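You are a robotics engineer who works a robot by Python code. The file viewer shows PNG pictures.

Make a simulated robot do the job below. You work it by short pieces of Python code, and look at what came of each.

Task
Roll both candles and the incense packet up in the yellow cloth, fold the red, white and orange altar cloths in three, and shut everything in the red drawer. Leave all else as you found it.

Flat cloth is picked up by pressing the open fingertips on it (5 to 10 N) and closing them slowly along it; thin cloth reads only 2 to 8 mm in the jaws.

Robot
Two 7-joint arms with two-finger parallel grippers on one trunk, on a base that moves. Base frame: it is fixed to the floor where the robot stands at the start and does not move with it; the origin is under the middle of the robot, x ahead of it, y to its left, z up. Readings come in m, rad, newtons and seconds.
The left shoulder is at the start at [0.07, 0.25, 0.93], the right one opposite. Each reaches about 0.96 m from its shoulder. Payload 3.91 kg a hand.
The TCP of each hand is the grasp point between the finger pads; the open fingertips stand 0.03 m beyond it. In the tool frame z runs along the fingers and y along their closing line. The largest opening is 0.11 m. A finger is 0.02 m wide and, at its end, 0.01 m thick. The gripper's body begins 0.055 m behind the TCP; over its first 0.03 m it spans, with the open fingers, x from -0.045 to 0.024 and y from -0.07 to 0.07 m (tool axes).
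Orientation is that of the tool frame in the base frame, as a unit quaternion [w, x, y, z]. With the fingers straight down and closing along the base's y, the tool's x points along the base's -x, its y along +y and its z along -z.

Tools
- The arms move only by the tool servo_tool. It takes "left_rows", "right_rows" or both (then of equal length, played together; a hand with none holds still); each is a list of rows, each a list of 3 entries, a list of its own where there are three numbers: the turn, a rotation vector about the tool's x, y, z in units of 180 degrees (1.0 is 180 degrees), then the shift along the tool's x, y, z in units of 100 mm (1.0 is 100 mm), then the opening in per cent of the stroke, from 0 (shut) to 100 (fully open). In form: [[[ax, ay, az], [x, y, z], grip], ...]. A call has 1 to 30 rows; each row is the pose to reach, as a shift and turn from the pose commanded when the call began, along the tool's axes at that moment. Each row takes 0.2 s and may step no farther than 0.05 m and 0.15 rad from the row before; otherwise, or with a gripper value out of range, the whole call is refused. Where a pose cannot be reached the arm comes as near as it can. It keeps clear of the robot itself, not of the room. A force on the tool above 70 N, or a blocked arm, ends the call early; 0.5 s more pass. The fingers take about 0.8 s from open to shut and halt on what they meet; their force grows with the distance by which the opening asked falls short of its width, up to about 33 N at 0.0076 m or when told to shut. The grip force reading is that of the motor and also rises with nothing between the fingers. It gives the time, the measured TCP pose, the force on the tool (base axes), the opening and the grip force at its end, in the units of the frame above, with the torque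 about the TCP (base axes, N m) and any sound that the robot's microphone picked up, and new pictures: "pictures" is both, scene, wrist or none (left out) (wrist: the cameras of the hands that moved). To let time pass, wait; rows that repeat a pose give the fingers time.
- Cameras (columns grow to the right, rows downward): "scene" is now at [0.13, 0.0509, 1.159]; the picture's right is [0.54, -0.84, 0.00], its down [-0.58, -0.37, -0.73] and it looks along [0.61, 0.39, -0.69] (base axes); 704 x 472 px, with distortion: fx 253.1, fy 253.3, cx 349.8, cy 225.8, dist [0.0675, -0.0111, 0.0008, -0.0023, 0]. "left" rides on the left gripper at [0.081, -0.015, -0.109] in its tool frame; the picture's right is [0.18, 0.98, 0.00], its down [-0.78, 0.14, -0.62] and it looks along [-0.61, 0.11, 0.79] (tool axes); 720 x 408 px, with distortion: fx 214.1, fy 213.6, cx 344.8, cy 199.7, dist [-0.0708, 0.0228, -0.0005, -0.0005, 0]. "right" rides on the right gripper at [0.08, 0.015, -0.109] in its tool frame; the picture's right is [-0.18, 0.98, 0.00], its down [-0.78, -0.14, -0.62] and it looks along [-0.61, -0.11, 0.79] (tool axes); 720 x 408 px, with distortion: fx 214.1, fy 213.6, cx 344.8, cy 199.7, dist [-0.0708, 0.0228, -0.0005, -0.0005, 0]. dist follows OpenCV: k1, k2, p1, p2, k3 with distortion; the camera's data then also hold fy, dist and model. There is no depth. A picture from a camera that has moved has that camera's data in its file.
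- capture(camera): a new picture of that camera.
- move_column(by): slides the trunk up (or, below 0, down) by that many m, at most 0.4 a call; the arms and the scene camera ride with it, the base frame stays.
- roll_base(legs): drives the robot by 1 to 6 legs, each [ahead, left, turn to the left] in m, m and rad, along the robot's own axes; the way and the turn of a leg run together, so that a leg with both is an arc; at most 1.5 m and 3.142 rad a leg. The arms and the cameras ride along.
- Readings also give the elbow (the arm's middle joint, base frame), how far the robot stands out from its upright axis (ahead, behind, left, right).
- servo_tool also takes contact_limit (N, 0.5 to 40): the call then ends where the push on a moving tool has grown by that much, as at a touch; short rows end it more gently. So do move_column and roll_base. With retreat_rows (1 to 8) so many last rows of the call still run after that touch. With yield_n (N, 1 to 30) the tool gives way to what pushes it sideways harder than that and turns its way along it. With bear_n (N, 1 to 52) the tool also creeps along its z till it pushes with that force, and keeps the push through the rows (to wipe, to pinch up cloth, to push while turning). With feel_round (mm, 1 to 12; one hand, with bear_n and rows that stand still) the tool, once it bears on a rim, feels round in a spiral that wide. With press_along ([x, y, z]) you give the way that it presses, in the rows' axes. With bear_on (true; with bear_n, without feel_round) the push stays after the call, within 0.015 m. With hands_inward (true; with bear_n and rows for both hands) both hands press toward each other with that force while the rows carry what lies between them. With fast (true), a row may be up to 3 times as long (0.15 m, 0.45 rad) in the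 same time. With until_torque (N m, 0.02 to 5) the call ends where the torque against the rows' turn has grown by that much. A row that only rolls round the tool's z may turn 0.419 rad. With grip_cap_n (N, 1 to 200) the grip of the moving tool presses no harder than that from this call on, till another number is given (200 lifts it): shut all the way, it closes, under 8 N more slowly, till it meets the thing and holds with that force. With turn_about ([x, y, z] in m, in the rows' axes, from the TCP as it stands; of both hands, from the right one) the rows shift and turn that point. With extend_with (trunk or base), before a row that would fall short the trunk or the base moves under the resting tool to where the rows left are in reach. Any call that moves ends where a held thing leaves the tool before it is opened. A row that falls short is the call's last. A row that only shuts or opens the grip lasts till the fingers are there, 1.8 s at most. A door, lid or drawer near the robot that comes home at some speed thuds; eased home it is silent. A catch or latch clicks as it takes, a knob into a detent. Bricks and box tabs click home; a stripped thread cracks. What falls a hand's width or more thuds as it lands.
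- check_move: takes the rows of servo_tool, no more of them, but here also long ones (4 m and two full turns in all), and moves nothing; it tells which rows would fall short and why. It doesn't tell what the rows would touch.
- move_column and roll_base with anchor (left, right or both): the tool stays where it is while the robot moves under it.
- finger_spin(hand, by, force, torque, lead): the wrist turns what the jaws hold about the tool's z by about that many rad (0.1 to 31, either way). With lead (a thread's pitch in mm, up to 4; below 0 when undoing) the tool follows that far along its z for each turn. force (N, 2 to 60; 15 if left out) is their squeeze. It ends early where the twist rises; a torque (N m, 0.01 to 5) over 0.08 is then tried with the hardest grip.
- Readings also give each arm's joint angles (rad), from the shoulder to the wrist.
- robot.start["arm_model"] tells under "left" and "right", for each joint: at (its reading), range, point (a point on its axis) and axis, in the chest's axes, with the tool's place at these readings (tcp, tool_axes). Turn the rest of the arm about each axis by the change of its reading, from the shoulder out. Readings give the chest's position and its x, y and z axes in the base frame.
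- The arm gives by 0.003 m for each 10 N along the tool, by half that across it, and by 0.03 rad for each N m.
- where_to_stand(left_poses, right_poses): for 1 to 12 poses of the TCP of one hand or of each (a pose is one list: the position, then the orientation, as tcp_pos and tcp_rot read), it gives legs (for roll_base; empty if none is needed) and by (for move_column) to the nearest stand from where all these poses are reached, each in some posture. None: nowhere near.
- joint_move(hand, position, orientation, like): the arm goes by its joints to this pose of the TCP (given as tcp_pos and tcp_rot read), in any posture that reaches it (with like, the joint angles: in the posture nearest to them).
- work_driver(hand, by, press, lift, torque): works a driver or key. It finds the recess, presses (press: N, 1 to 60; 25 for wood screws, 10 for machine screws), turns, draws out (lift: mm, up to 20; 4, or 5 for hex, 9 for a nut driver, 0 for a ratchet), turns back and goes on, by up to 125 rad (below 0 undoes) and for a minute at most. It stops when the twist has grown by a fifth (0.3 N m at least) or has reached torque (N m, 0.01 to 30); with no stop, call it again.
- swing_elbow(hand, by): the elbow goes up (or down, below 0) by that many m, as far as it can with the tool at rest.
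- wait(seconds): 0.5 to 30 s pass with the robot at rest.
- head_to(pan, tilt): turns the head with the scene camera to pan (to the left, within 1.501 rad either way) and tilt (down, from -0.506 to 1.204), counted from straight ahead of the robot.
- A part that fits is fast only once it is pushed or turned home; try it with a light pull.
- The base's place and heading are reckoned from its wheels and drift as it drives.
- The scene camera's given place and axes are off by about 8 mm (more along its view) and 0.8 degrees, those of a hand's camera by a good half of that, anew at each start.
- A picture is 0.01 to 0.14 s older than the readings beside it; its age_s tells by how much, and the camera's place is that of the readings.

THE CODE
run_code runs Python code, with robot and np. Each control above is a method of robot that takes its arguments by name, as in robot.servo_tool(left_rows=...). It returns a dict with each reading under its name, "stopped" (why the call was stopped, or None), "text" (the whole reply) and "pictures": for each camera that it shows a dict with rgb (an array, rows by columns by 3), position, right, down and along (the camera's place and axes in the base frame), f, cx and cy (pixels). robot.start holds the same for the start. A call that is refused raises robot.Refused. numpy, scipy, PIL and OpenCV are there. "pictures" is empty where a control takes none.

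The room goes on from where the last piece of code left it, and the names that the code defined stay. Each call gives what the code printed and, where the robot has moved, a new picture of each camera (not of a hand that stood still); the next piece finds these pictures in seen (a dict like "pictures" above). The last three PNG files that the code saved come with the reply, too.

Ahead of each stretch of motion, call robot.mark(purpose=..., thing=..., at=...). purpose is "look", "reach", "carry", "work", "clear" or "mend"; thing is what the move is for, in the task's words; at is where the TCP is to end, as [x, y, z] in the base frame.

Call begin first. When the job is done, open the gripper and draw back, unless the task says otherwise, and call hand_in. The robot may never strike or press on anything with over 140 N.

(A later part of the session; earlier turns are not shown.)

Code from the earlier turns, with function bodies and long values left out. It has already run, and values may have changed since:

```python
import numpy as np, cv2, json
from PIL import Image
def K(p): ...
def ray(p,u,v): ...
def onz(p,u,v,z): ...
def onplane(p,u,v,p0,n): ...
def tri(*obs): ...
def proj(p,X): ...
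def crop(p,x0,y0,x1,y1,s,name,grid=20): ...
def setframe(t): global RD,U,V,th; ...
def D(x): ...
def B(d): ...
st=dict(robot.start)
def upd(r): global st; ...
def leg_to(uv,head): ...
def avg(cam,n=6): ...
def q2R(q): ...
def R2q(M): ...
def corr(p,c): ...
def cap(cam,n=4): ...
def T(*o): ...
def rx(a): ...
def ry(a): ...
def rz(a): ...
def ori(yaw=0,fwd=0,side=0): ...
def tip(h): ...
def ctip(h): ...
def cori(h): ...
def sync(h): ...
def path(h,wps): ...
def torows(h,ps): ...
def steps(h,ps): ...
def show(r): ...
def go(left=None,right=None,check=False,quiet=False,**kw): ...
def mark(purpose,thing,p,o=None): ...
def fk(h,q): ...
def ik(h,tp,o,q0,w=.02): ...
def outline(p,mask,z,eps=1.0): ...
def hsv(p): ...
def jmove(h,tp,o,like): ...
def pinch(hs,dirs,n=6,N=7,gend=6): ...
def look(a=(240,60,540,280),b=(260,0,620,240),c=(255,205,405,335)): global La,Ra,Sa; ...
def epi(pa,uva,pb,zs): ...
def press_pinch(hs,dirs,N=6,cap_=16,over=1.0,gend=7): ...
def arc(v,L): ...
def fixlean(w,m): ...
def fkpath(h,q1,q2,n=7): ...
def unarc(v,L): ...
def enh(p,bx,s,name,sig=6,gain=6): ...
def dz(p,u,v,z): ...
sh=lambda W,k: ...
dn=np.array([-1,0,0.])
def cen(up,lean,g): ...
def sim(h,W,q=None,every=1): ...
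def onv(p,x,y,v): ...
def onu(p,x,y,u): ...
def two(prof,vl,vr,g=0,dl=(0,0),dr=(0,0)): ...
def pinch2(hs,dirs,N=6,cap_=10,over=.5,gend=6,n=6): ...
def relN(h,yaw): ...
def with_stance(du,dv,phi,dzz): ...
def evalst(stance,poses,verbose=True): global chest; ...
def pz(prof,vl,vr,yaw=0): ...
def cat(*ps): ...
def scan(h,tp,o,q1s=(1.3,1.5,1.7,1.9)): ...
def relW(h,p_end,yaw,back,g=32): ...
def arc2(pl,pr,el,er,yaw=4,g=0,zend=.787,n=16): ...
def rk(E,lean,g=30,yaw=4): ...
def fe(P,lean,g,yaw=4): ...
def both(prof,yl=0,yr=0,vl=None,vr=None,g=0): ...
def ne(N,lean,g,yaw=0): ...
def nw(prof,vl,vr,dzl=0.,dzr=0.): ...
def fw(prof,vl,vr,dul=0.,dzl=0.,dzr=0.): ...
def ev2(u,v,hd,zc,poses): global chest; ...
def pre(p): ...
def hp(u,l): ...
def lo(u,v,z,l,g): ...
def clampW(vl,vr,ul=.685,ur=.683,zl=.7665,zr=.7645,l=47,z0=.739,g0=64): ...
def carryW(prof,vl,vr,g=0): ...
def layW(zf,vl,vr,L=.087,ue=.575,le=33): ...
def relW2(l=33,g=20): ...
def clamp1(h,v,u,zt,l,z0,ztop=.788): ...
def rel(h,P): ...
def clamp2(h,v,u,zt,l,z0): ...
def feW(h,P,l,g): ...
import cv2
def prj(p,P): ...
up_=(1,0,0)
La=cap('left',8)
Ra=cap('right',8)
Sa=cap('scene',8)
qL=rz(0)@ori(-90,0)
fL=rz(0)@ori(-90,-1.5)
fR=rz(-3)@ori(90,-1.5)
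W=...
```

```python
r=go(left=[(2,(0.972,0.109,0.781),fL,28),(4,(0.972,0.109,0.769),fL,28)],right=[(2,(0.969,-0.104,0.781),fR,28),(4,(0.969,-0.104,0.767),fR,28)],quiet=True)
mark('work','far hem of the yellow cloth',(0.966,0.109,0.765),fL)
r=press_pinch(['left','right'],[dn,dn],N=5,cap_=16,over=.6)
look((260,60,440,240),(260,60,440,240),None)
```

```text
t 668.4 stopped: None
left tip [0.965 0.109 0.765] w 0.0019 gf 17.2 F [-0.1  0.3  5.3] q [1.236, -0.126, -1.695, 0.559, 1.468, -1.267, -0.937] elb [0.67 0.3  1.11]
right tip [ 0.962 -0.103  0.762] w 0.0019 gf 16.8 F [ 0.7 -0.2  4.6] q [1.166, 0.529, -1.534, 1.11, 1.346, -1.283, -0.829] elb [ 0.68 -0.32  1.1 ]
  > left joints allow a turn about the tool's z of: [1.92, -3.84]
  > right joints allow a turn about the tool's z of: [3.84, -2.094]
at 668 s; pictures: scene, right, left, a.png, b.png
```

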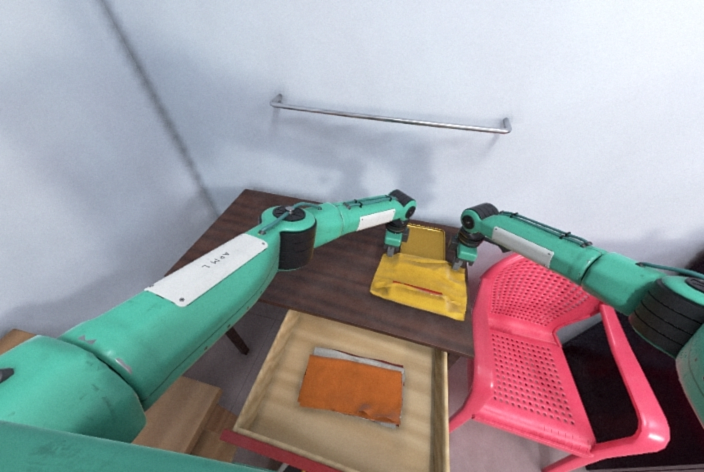

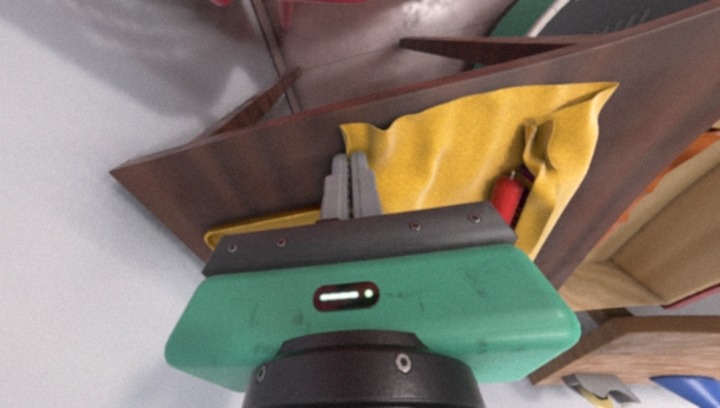

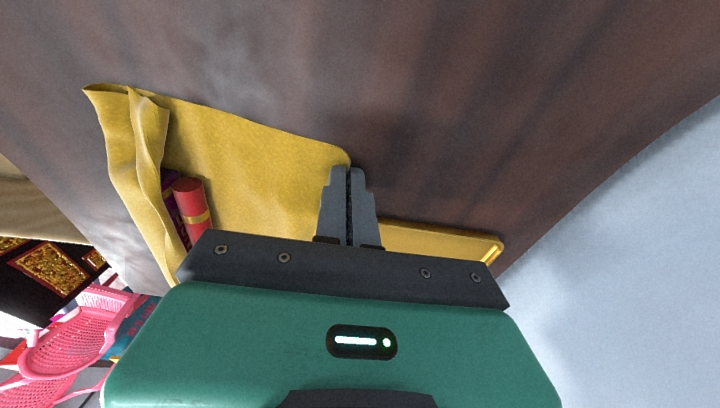

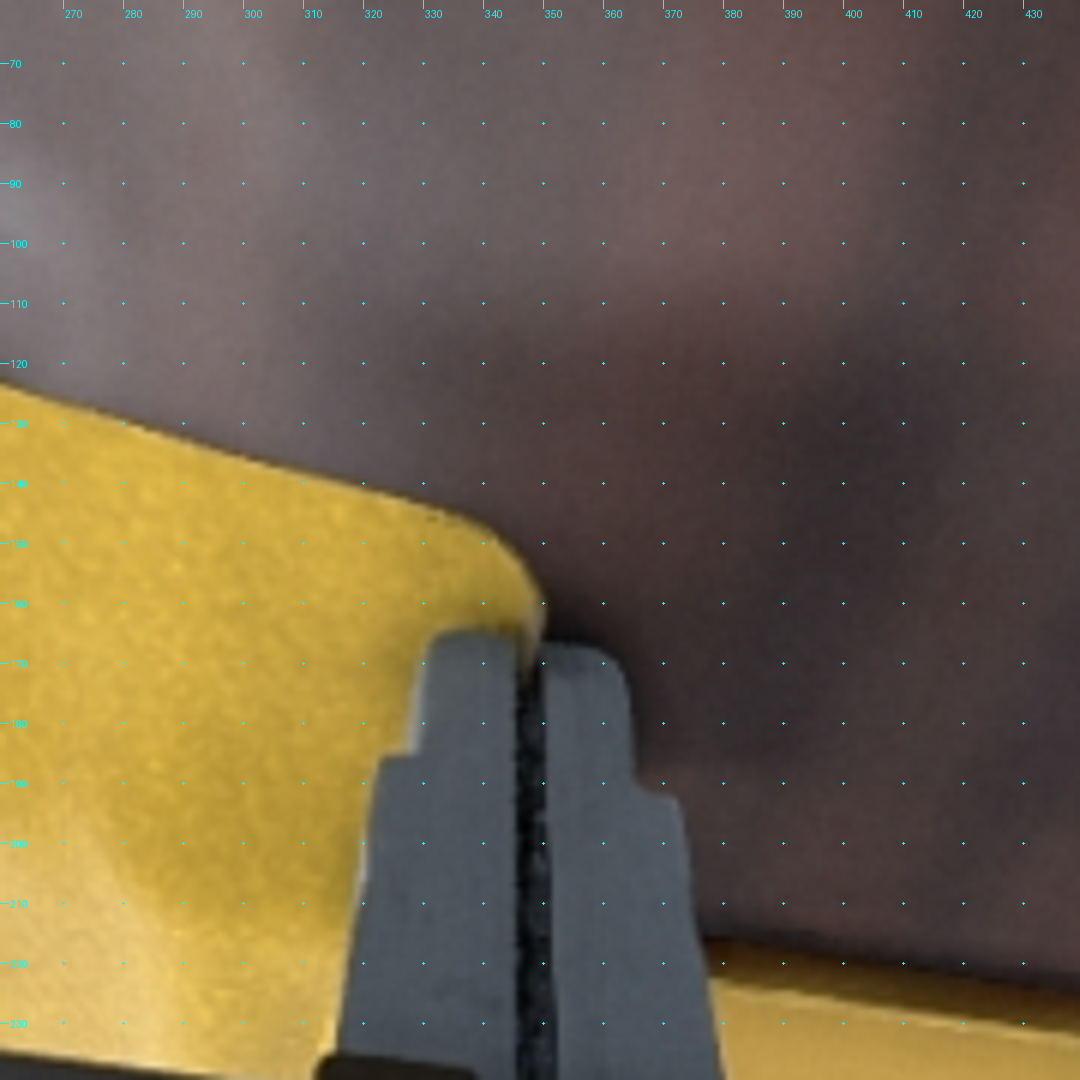

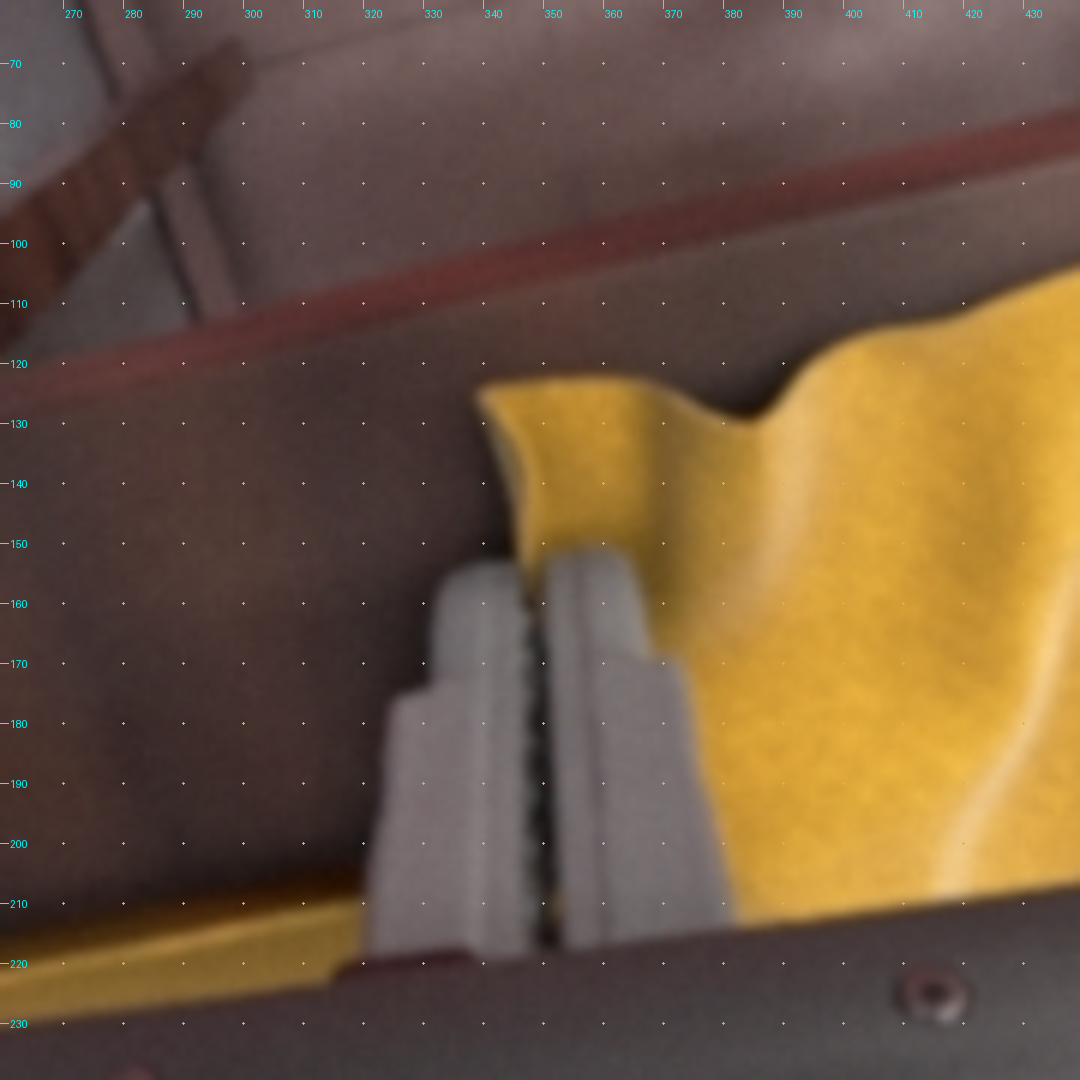

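```python
def oo(h,y,l=0): return rz(y)@ori(-90 if h=='left' else 90,l)
mark('work','roll the yellow cloth round the candles and packet',(0.772,0.122,0.772),oo('left',-8))
W=dict(left=[(2,(0.960,0.109,0.792),None,0),(4,(0.941,0.110,0.822),oo('left',-1,-1),0),(6,(0.904,0.113,0.855),oo('left',-2),0),(8,(0.857,0.116,0.867),oo('left',-4),0),(11,(0.800,0.120,0.848),oo('left',-6),0),(13,(0.775,0.122,0.814),oo('left',-7),0),(15,(0.768,0.122,0.788),oo('left',-8),0),(17,(0.770,0.122,0.774),None,0)],
       right=[(2,(0.957,-0.103,0.790),None,0),(4,(0.937,-0.102,0.823),oo('right',-3,-1),0),(6,(0.896,-0.099,0.860),oo('right',-4),0),(8,(0.843,-0.096,0.874),oo('right',-5),0),(11,(0.778,-0.092,0.852),oo('right',-6),0),(13,(0.748,-0.090,0.815),oo('right',-6),0),(15,(0.739,-0.090,0.786),oo('right',-6),0),(17,(0.739,-0.090,0.771),None,0)])
go(**W,check=True)
r=go(**W)
look((270,60,520,250),(200,60,450,250),(330,210,500,360))
```

```text
left steps 0.026 0.017
right steps 0.029 0.012
every row is in reach
t 672.8 stopped: None
left tip [0.77  0.122 0.771] w 0.0019 gf 16.8 F [ 0.5 -0.4  0.4] q [1.257, 0.267, -1.82, 1.578, 1.244, -1.246, -0.393] elb [0.66 0.46 1.12]
right tip [ 0.739 -0.09   0.769] w 0.0019 gf 16.4 F [-0.1 -0.9  0.2] q [1.061, 0.836, -1.634, 1.934, 1.073, -1.295, -0.195] elb [ 0.61 -0.42  1.1 ]
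  > left joints allow a turn about the tool's z of: [2.618, -4.189]
  > right joints allow a turn about the tool's z of: [4.014, -2.967]
at 673 s; pictures: scene, right, left, a.png, b.png, c.png
```

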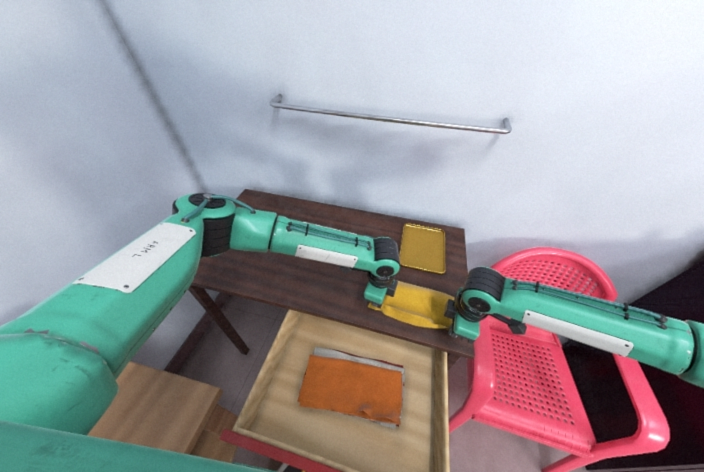

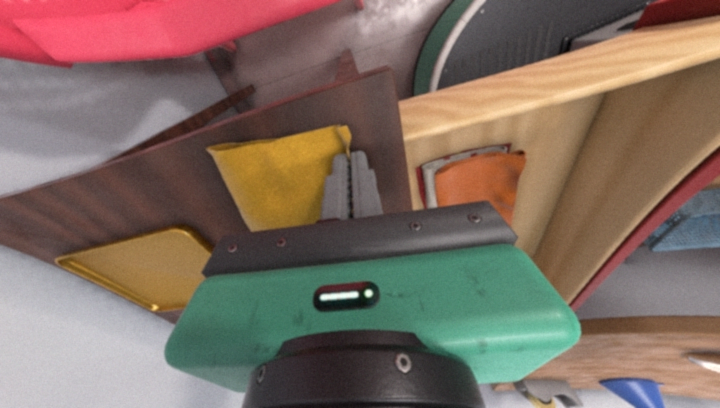

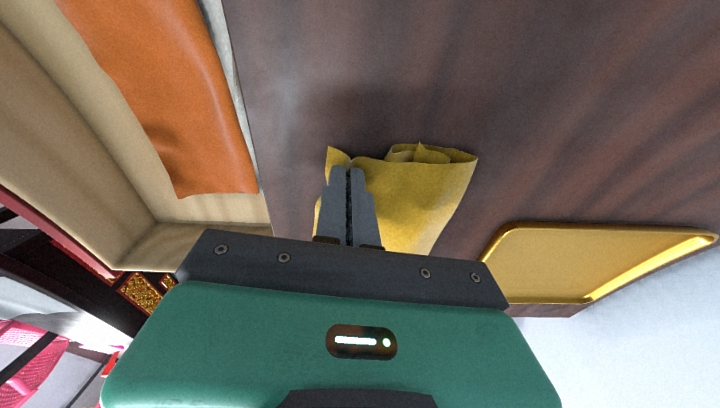

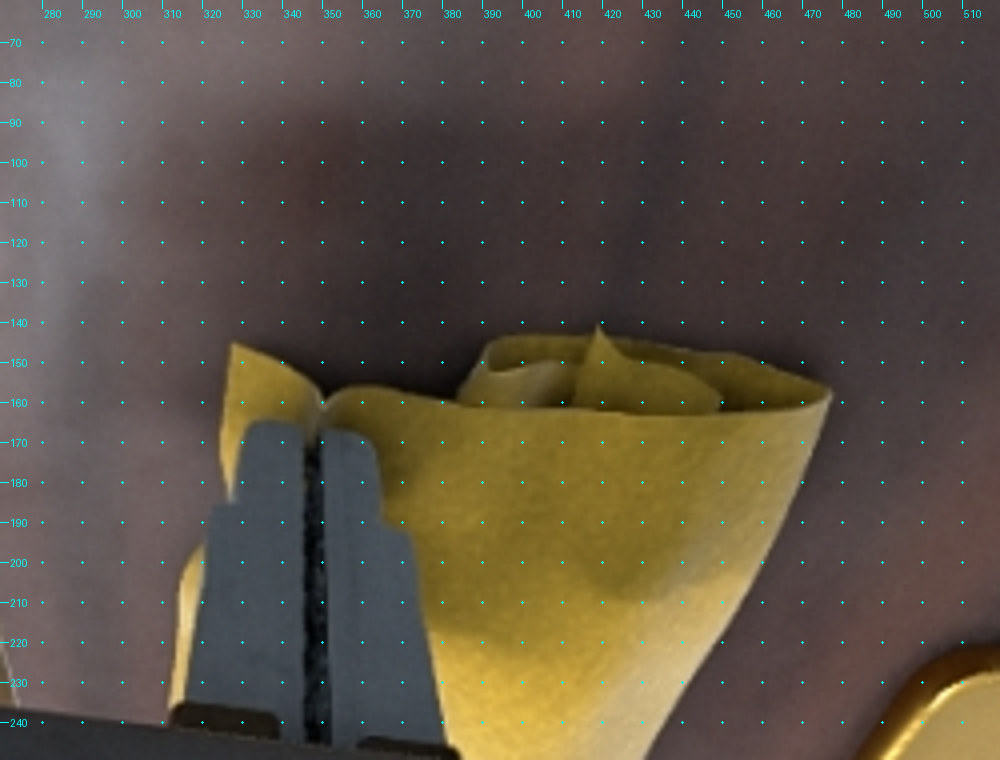

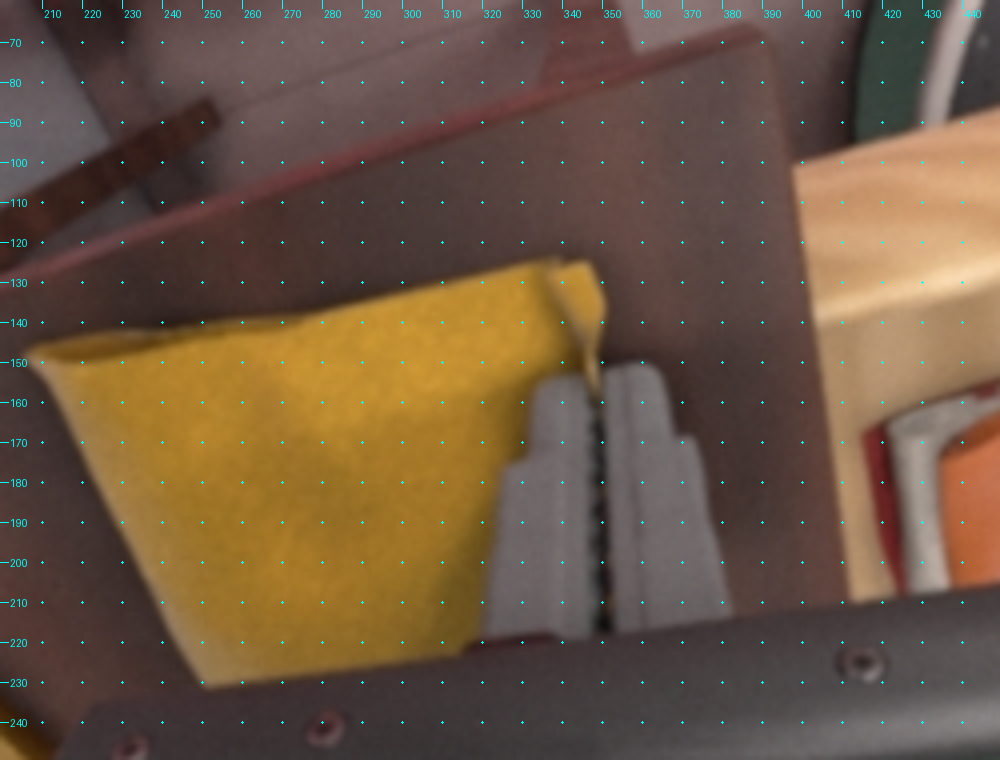

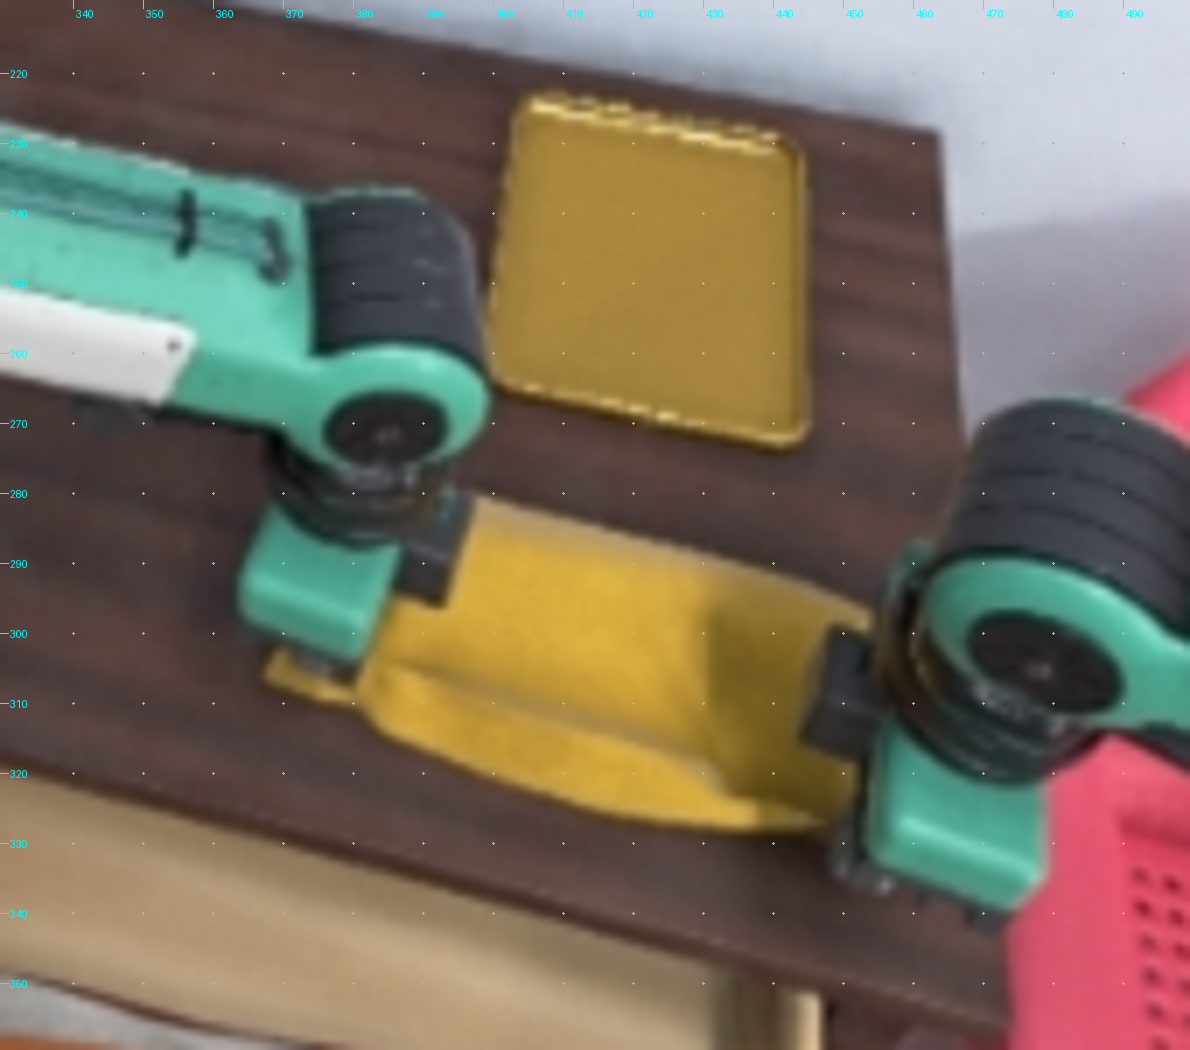

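```python
print('L F1',dz(La,391,147,.766),dz(La,384,160,.766),'F2',[dz(La,*p,.768) for p in[(477,158),(463,195)]],[dz(La,*p,.775) for p in[(450,215),(432,245)]])
print('L inner end',dz(La,450,160,.768),'tail corner',dz(La,328,146,.766),dz(La,312,235,.766))
print('R F2',[dz(Ra,*p,.768) for p in[(207,147),(220,170)]],[dz(Ra,*p,.775) for p in[(235,200),(251,231)]])
print('R',dz(Ra,275,138,.764),dz(Ra,347,125,.766))
print('S far',[dz(Sa,*p,.78) for p in[(398,280.5),(420,286),(440,292),(452,296)]])
print('S tail',[dz(Sa,*p,.763) for p in[(367.5,306),(383,313),(400,320),(420,326),(440,328.5)]])
crop(Ra,195,115,365,175,7,'b.png',10)
```

```text
L F1 [0.804 0.144 0.766] [0.8   0.133 0.766] F2 [array([0.869, 0.139, 0.768]), array([0.871, 0.105, 0.768])] [array([0.863, 0.089, 0.775]), array([0.859, 0.05 , 0.775])]
L inner end [0.849 0.137 0.768] tail corner [0.759 0.142 0.766] [0.743 0.05  0.766]
R F2 [array([ 0.839, -0.132,  0.768]), array([ 0.842, -0.112,  0.768])] [array([ 0.843, -0.085,  0.775]), array([ 0.851, -0.046,  0.775])]
R [ 0.787 -0.121  0.764] [ 0.732 -0.115  0.766]
S far [array([0.852, 0.069, 0.78 ]), array([0.85 , 0.002, 0.78 ]), array([ 0.845, -0.056,  0.78 ]), array([ 0.841, -0.09 ,  0.78 ])]
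S tail [array([0.754, 0.144, 0.763]), array([0.745, 0.097, 0.763]), array([0.737, 0.047, 0.763]), array([ 0.735, -0.008,  0.763]), array([ 0.743, -0.061,  0.763])]
at 673 s; pictures: b.png
```

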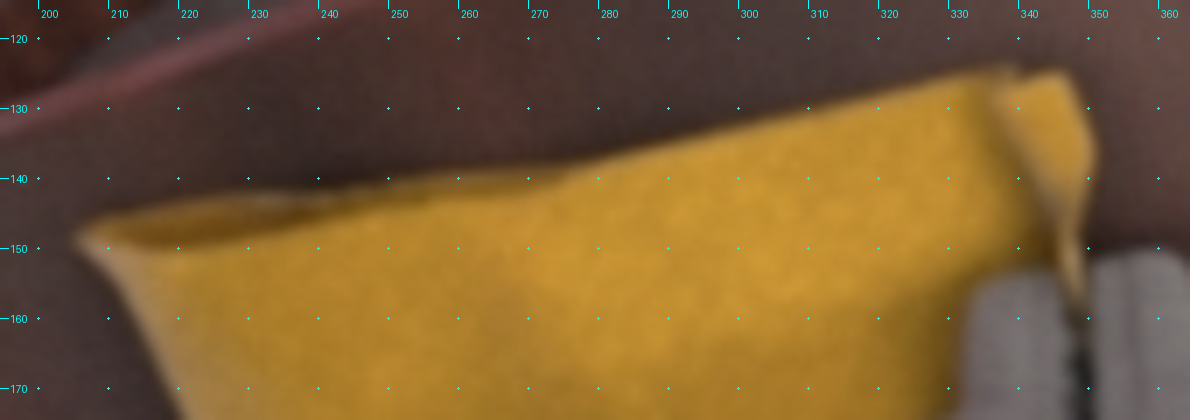

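```python
mark('reach','yellow roll',(0.804,0.115,0.77),oo('left',-5,4))
W=dict(left=[(1,None,None,12),(3,(0.772,0.122,0.792),None,16),(6,(0.803,0.116,0.800),oo('left',-5,4),42)],
       right=[(1,None,None,12),(3,(0.742,-0.091,0.790),None,16),(6,(0.790,-0.101,0.798),oo('right',-2,4),42)])
r=go(**W)
look((270,60,470,240),(240,60,440,240),(330,210,500,360))
```

```text
t 674.7 stopped: None
left tip [0.802 0.116 0.798] w 0.0418 gf 0.0 F [ 0.3 -0.3  0.5] q [1.292, 0.255, -1.789, 1.559, 1.215, -1.26, -0.354] elb [0.66 0.45 1.13]
right tip [ 0.789 -0.101  0.795] w 0.0418 gf 0.2 F [-0.4 -1.1  0.4] q [1.119, 0.841, -1.6, 1.878, 1.091, -1.302, -0.33] elb [ 0.62 -0.42  1.12]
  > left joints allow a turn about the tool's z of: [2.618, -4.189]
  > right joints allow a turn about the tool's z of: [4.538, -2.793]
at 675 s; pictures: scene, right, left, a.png, b.png, c.png
```

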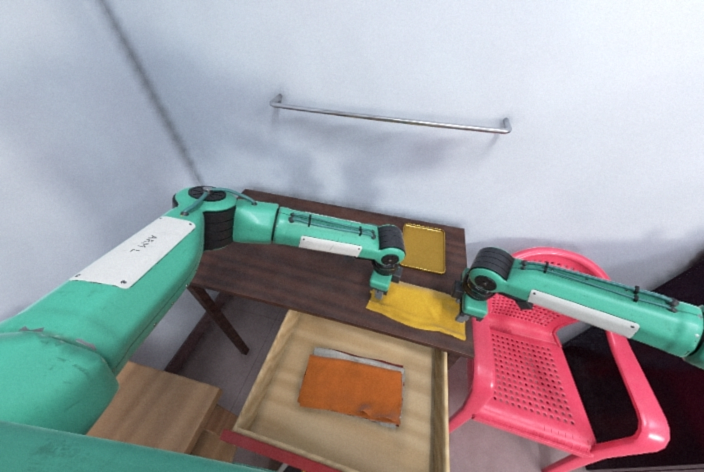

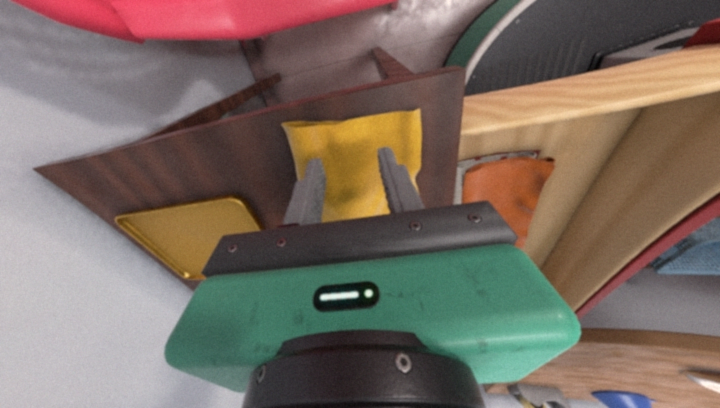

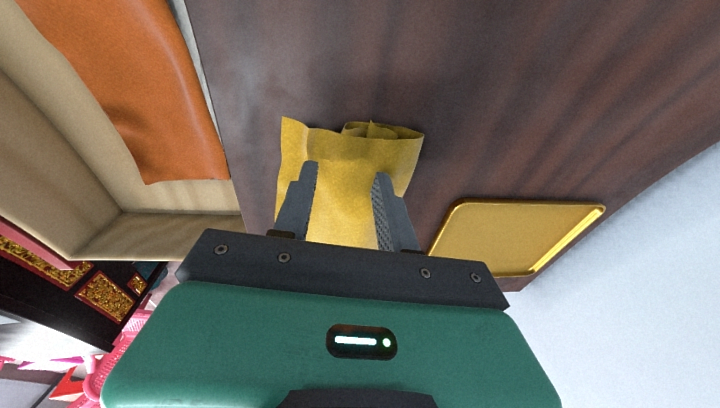

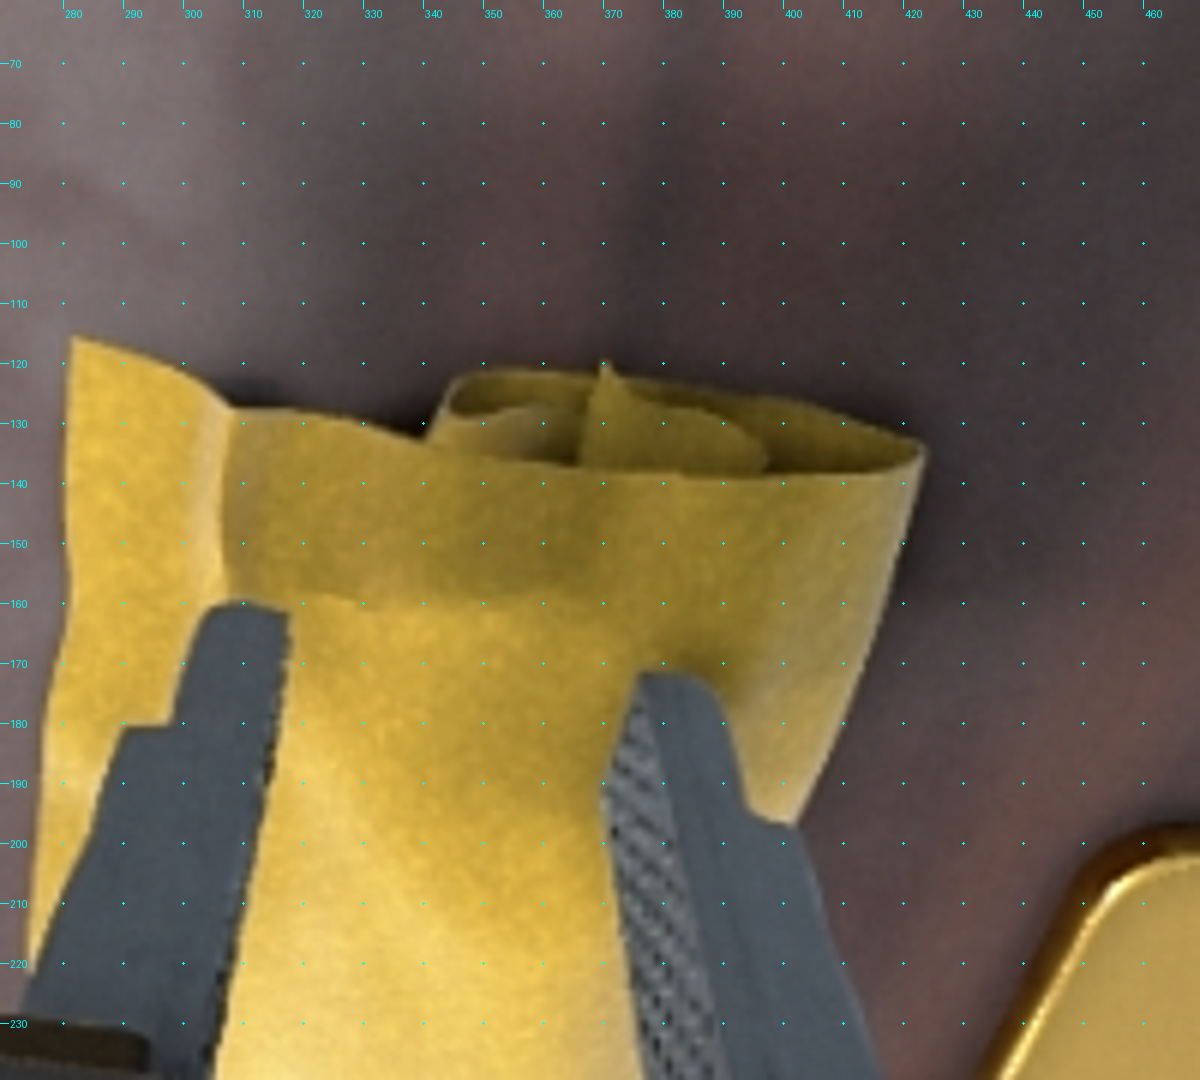

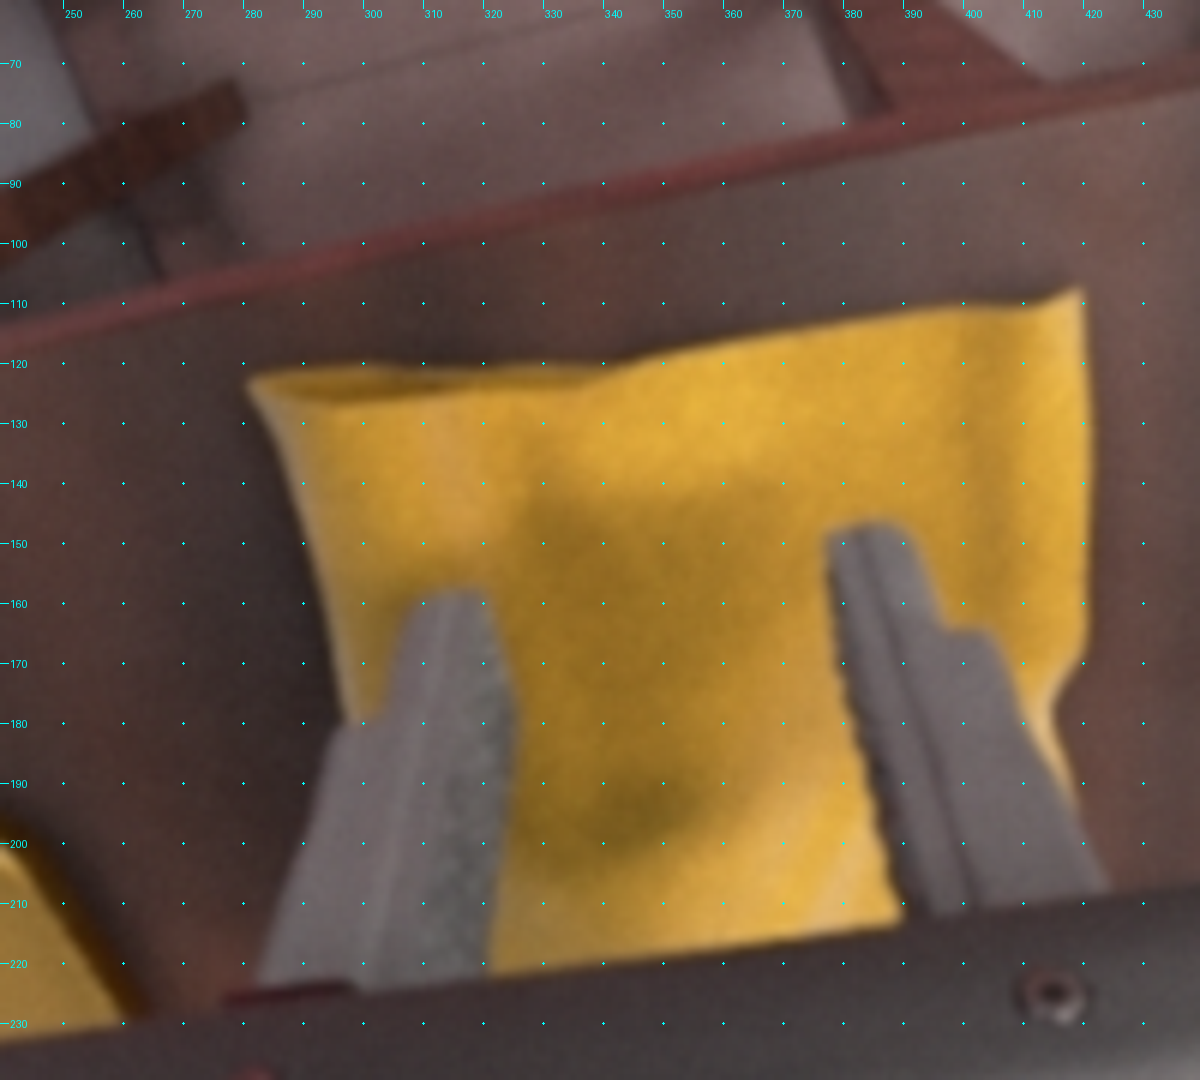

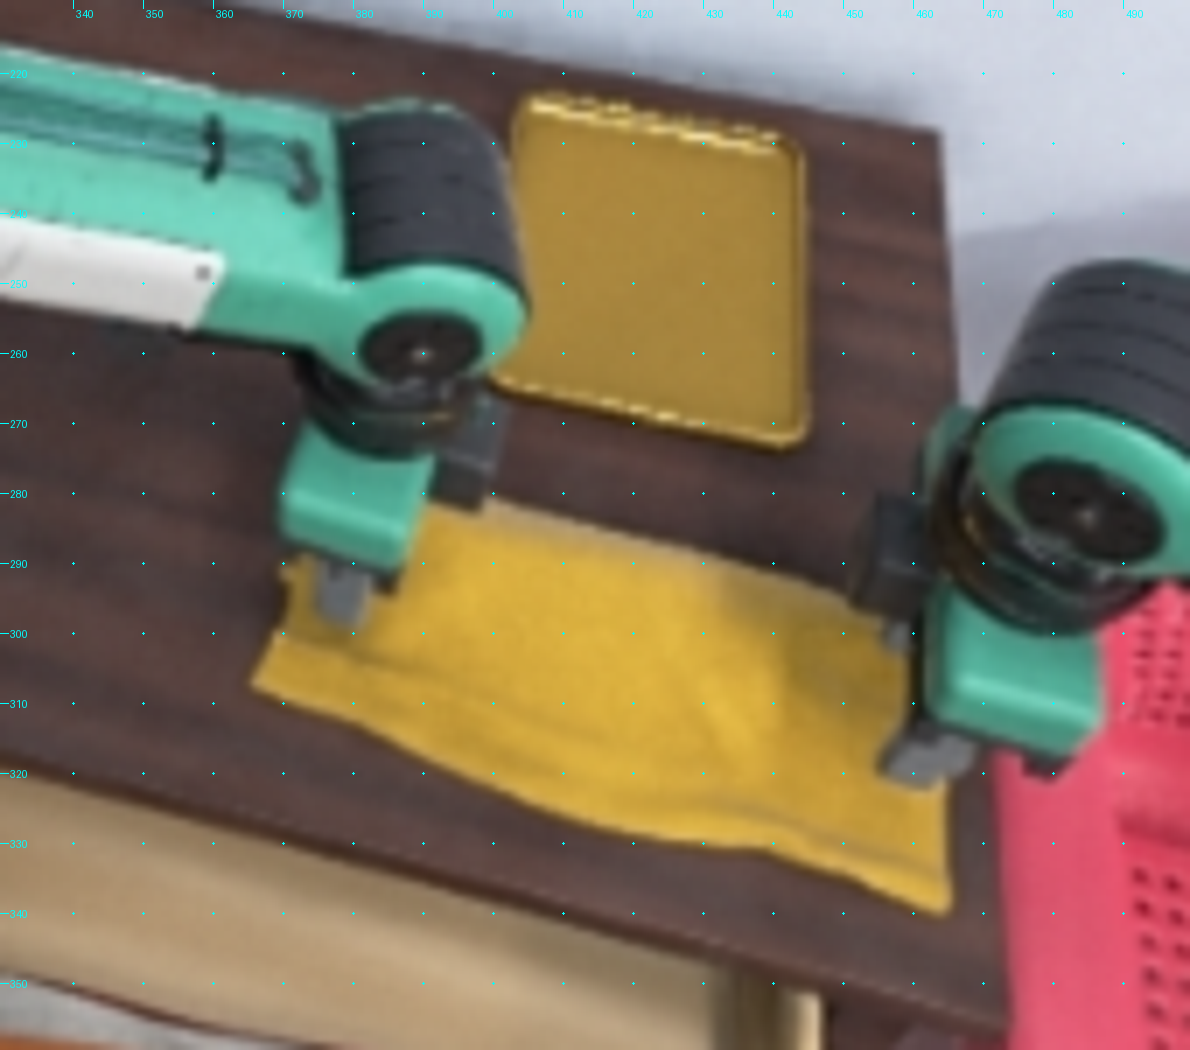

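```python
print('L F1',dz(La,344,124,.766),dz(La,341,133,.766),'F2',dz(La,424,134,.766),'outer edge',dz(La,340,134,.770),dz(La,370,138,.772),dz(La,315,128,.764))
print('R F2',dz(Ra,281,123,.766),'edge',dz(Ra,343,120,.766),dz(Ra,380,113,.763),dz(Ra,320,125,.77),dz(Ra,420,108,.763))
Image.fromarray(enh(Ra['rgb']) if False else Ra['rgb']).save('x.png')
g=Ra['rgb'][100:225,270:430].astype(float).mean(2);g=cv2.GaussianBlur(g,(0,0),1.2);g=np.clip((g-90)/70,0,1)*255
Image.fromarray(g.astype(np.uint8)).resize((1120,875),Image.BICUBIC).save('b.png')
print(prj(Ra,(0.782,-0.118,0.766)),prj(Ra,(0.783,-0.077,0.772)),prj(Ra,(0.787,-0.056,0.785)))
```

```text
L F1 [0.803 0.144 0.766] [0.801 0.137 0.766] F2 [0.871 0.14  0.766] outer edge [0.8   0.137 0.77 ] [0.824 0.136 0.772] [0.78  0.139 0.764]
R F2 [ 0.843 -0.131  0.766] edge [ 0.79  -0.123  0.766] [ 0.76  -0.121  0.763] [ 0.809 -0.124  0.77 ] [ 0.728 -0.119  0.763]
[354.2 123.6] [361.8 169.4] [361.5 196.4]
at 675 s; pictures: x.png, b.png
```

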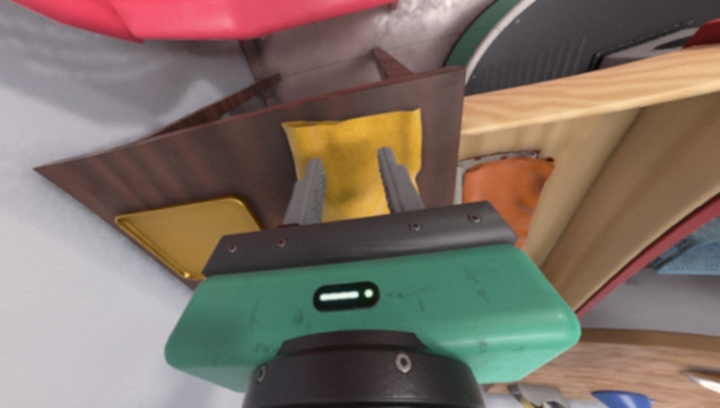

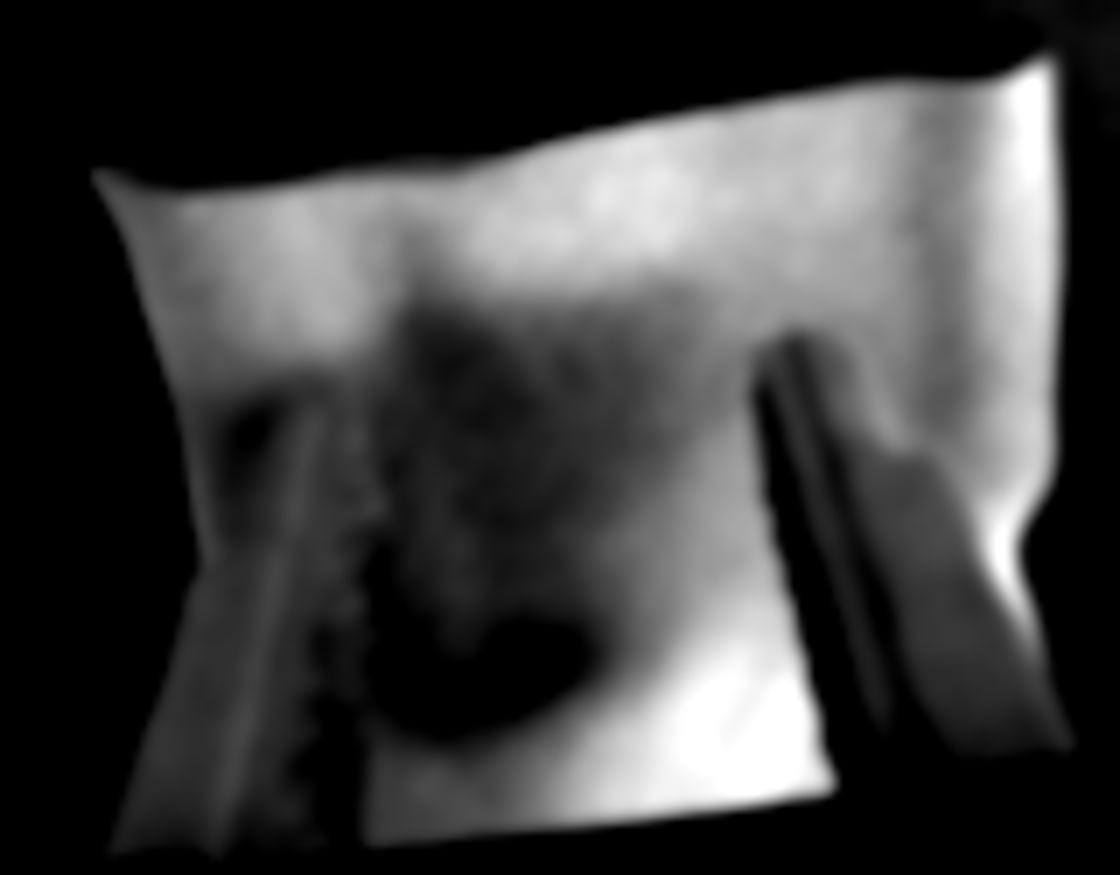

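```python
r=go(left=[(2,(0.803,0.115,0.782),None,42),(4,(0.803,0.115,0.772),None,42)],right=[(2,(0.788,-0.101,0.780),None,42),(4,(0.788,-0.101,0.769),None,42)],quiet=True)
print(D(st['left_force']),D(st['right_force']))
r=press_pinch(['left','right'],[up_,up_],N=7,cap_=26,over=.3,gend=9)
look((270,90,470,240),(240,90,440,240),(330,210,500,360))
```

```text
[ 0.765 -0.235  0.6  ] [-0.331 -0.735  0.1  ]
t 678.4 stopped: None
left tip [0.808 0.115 0.765] w 0.0026 gf 32.5 F [-0.1 -0.3  6.7] q [1.25, 0.227, -1.815, 1.477, 1.197, -1.206, -0.384] elb [0.66 0.44 1.11]
right tip [ 0.793 -0.1    0.763] w 0.003 gf 33.1 F [-1.  -0.8  7.1] q [1.07, 0.813, -1.613, 1.81, 1.051, -1.246, -0.344] elb [ 0.62 -0.41  1.1 ]
  > left joints allow a turn about the tool's z of: [2.618, -4.189]
  > right joints allow a turn about the tool's z of: [4.538, -2.793]
at 678 s; pictures: scene, right, left, a.png, b.png, c.png
```

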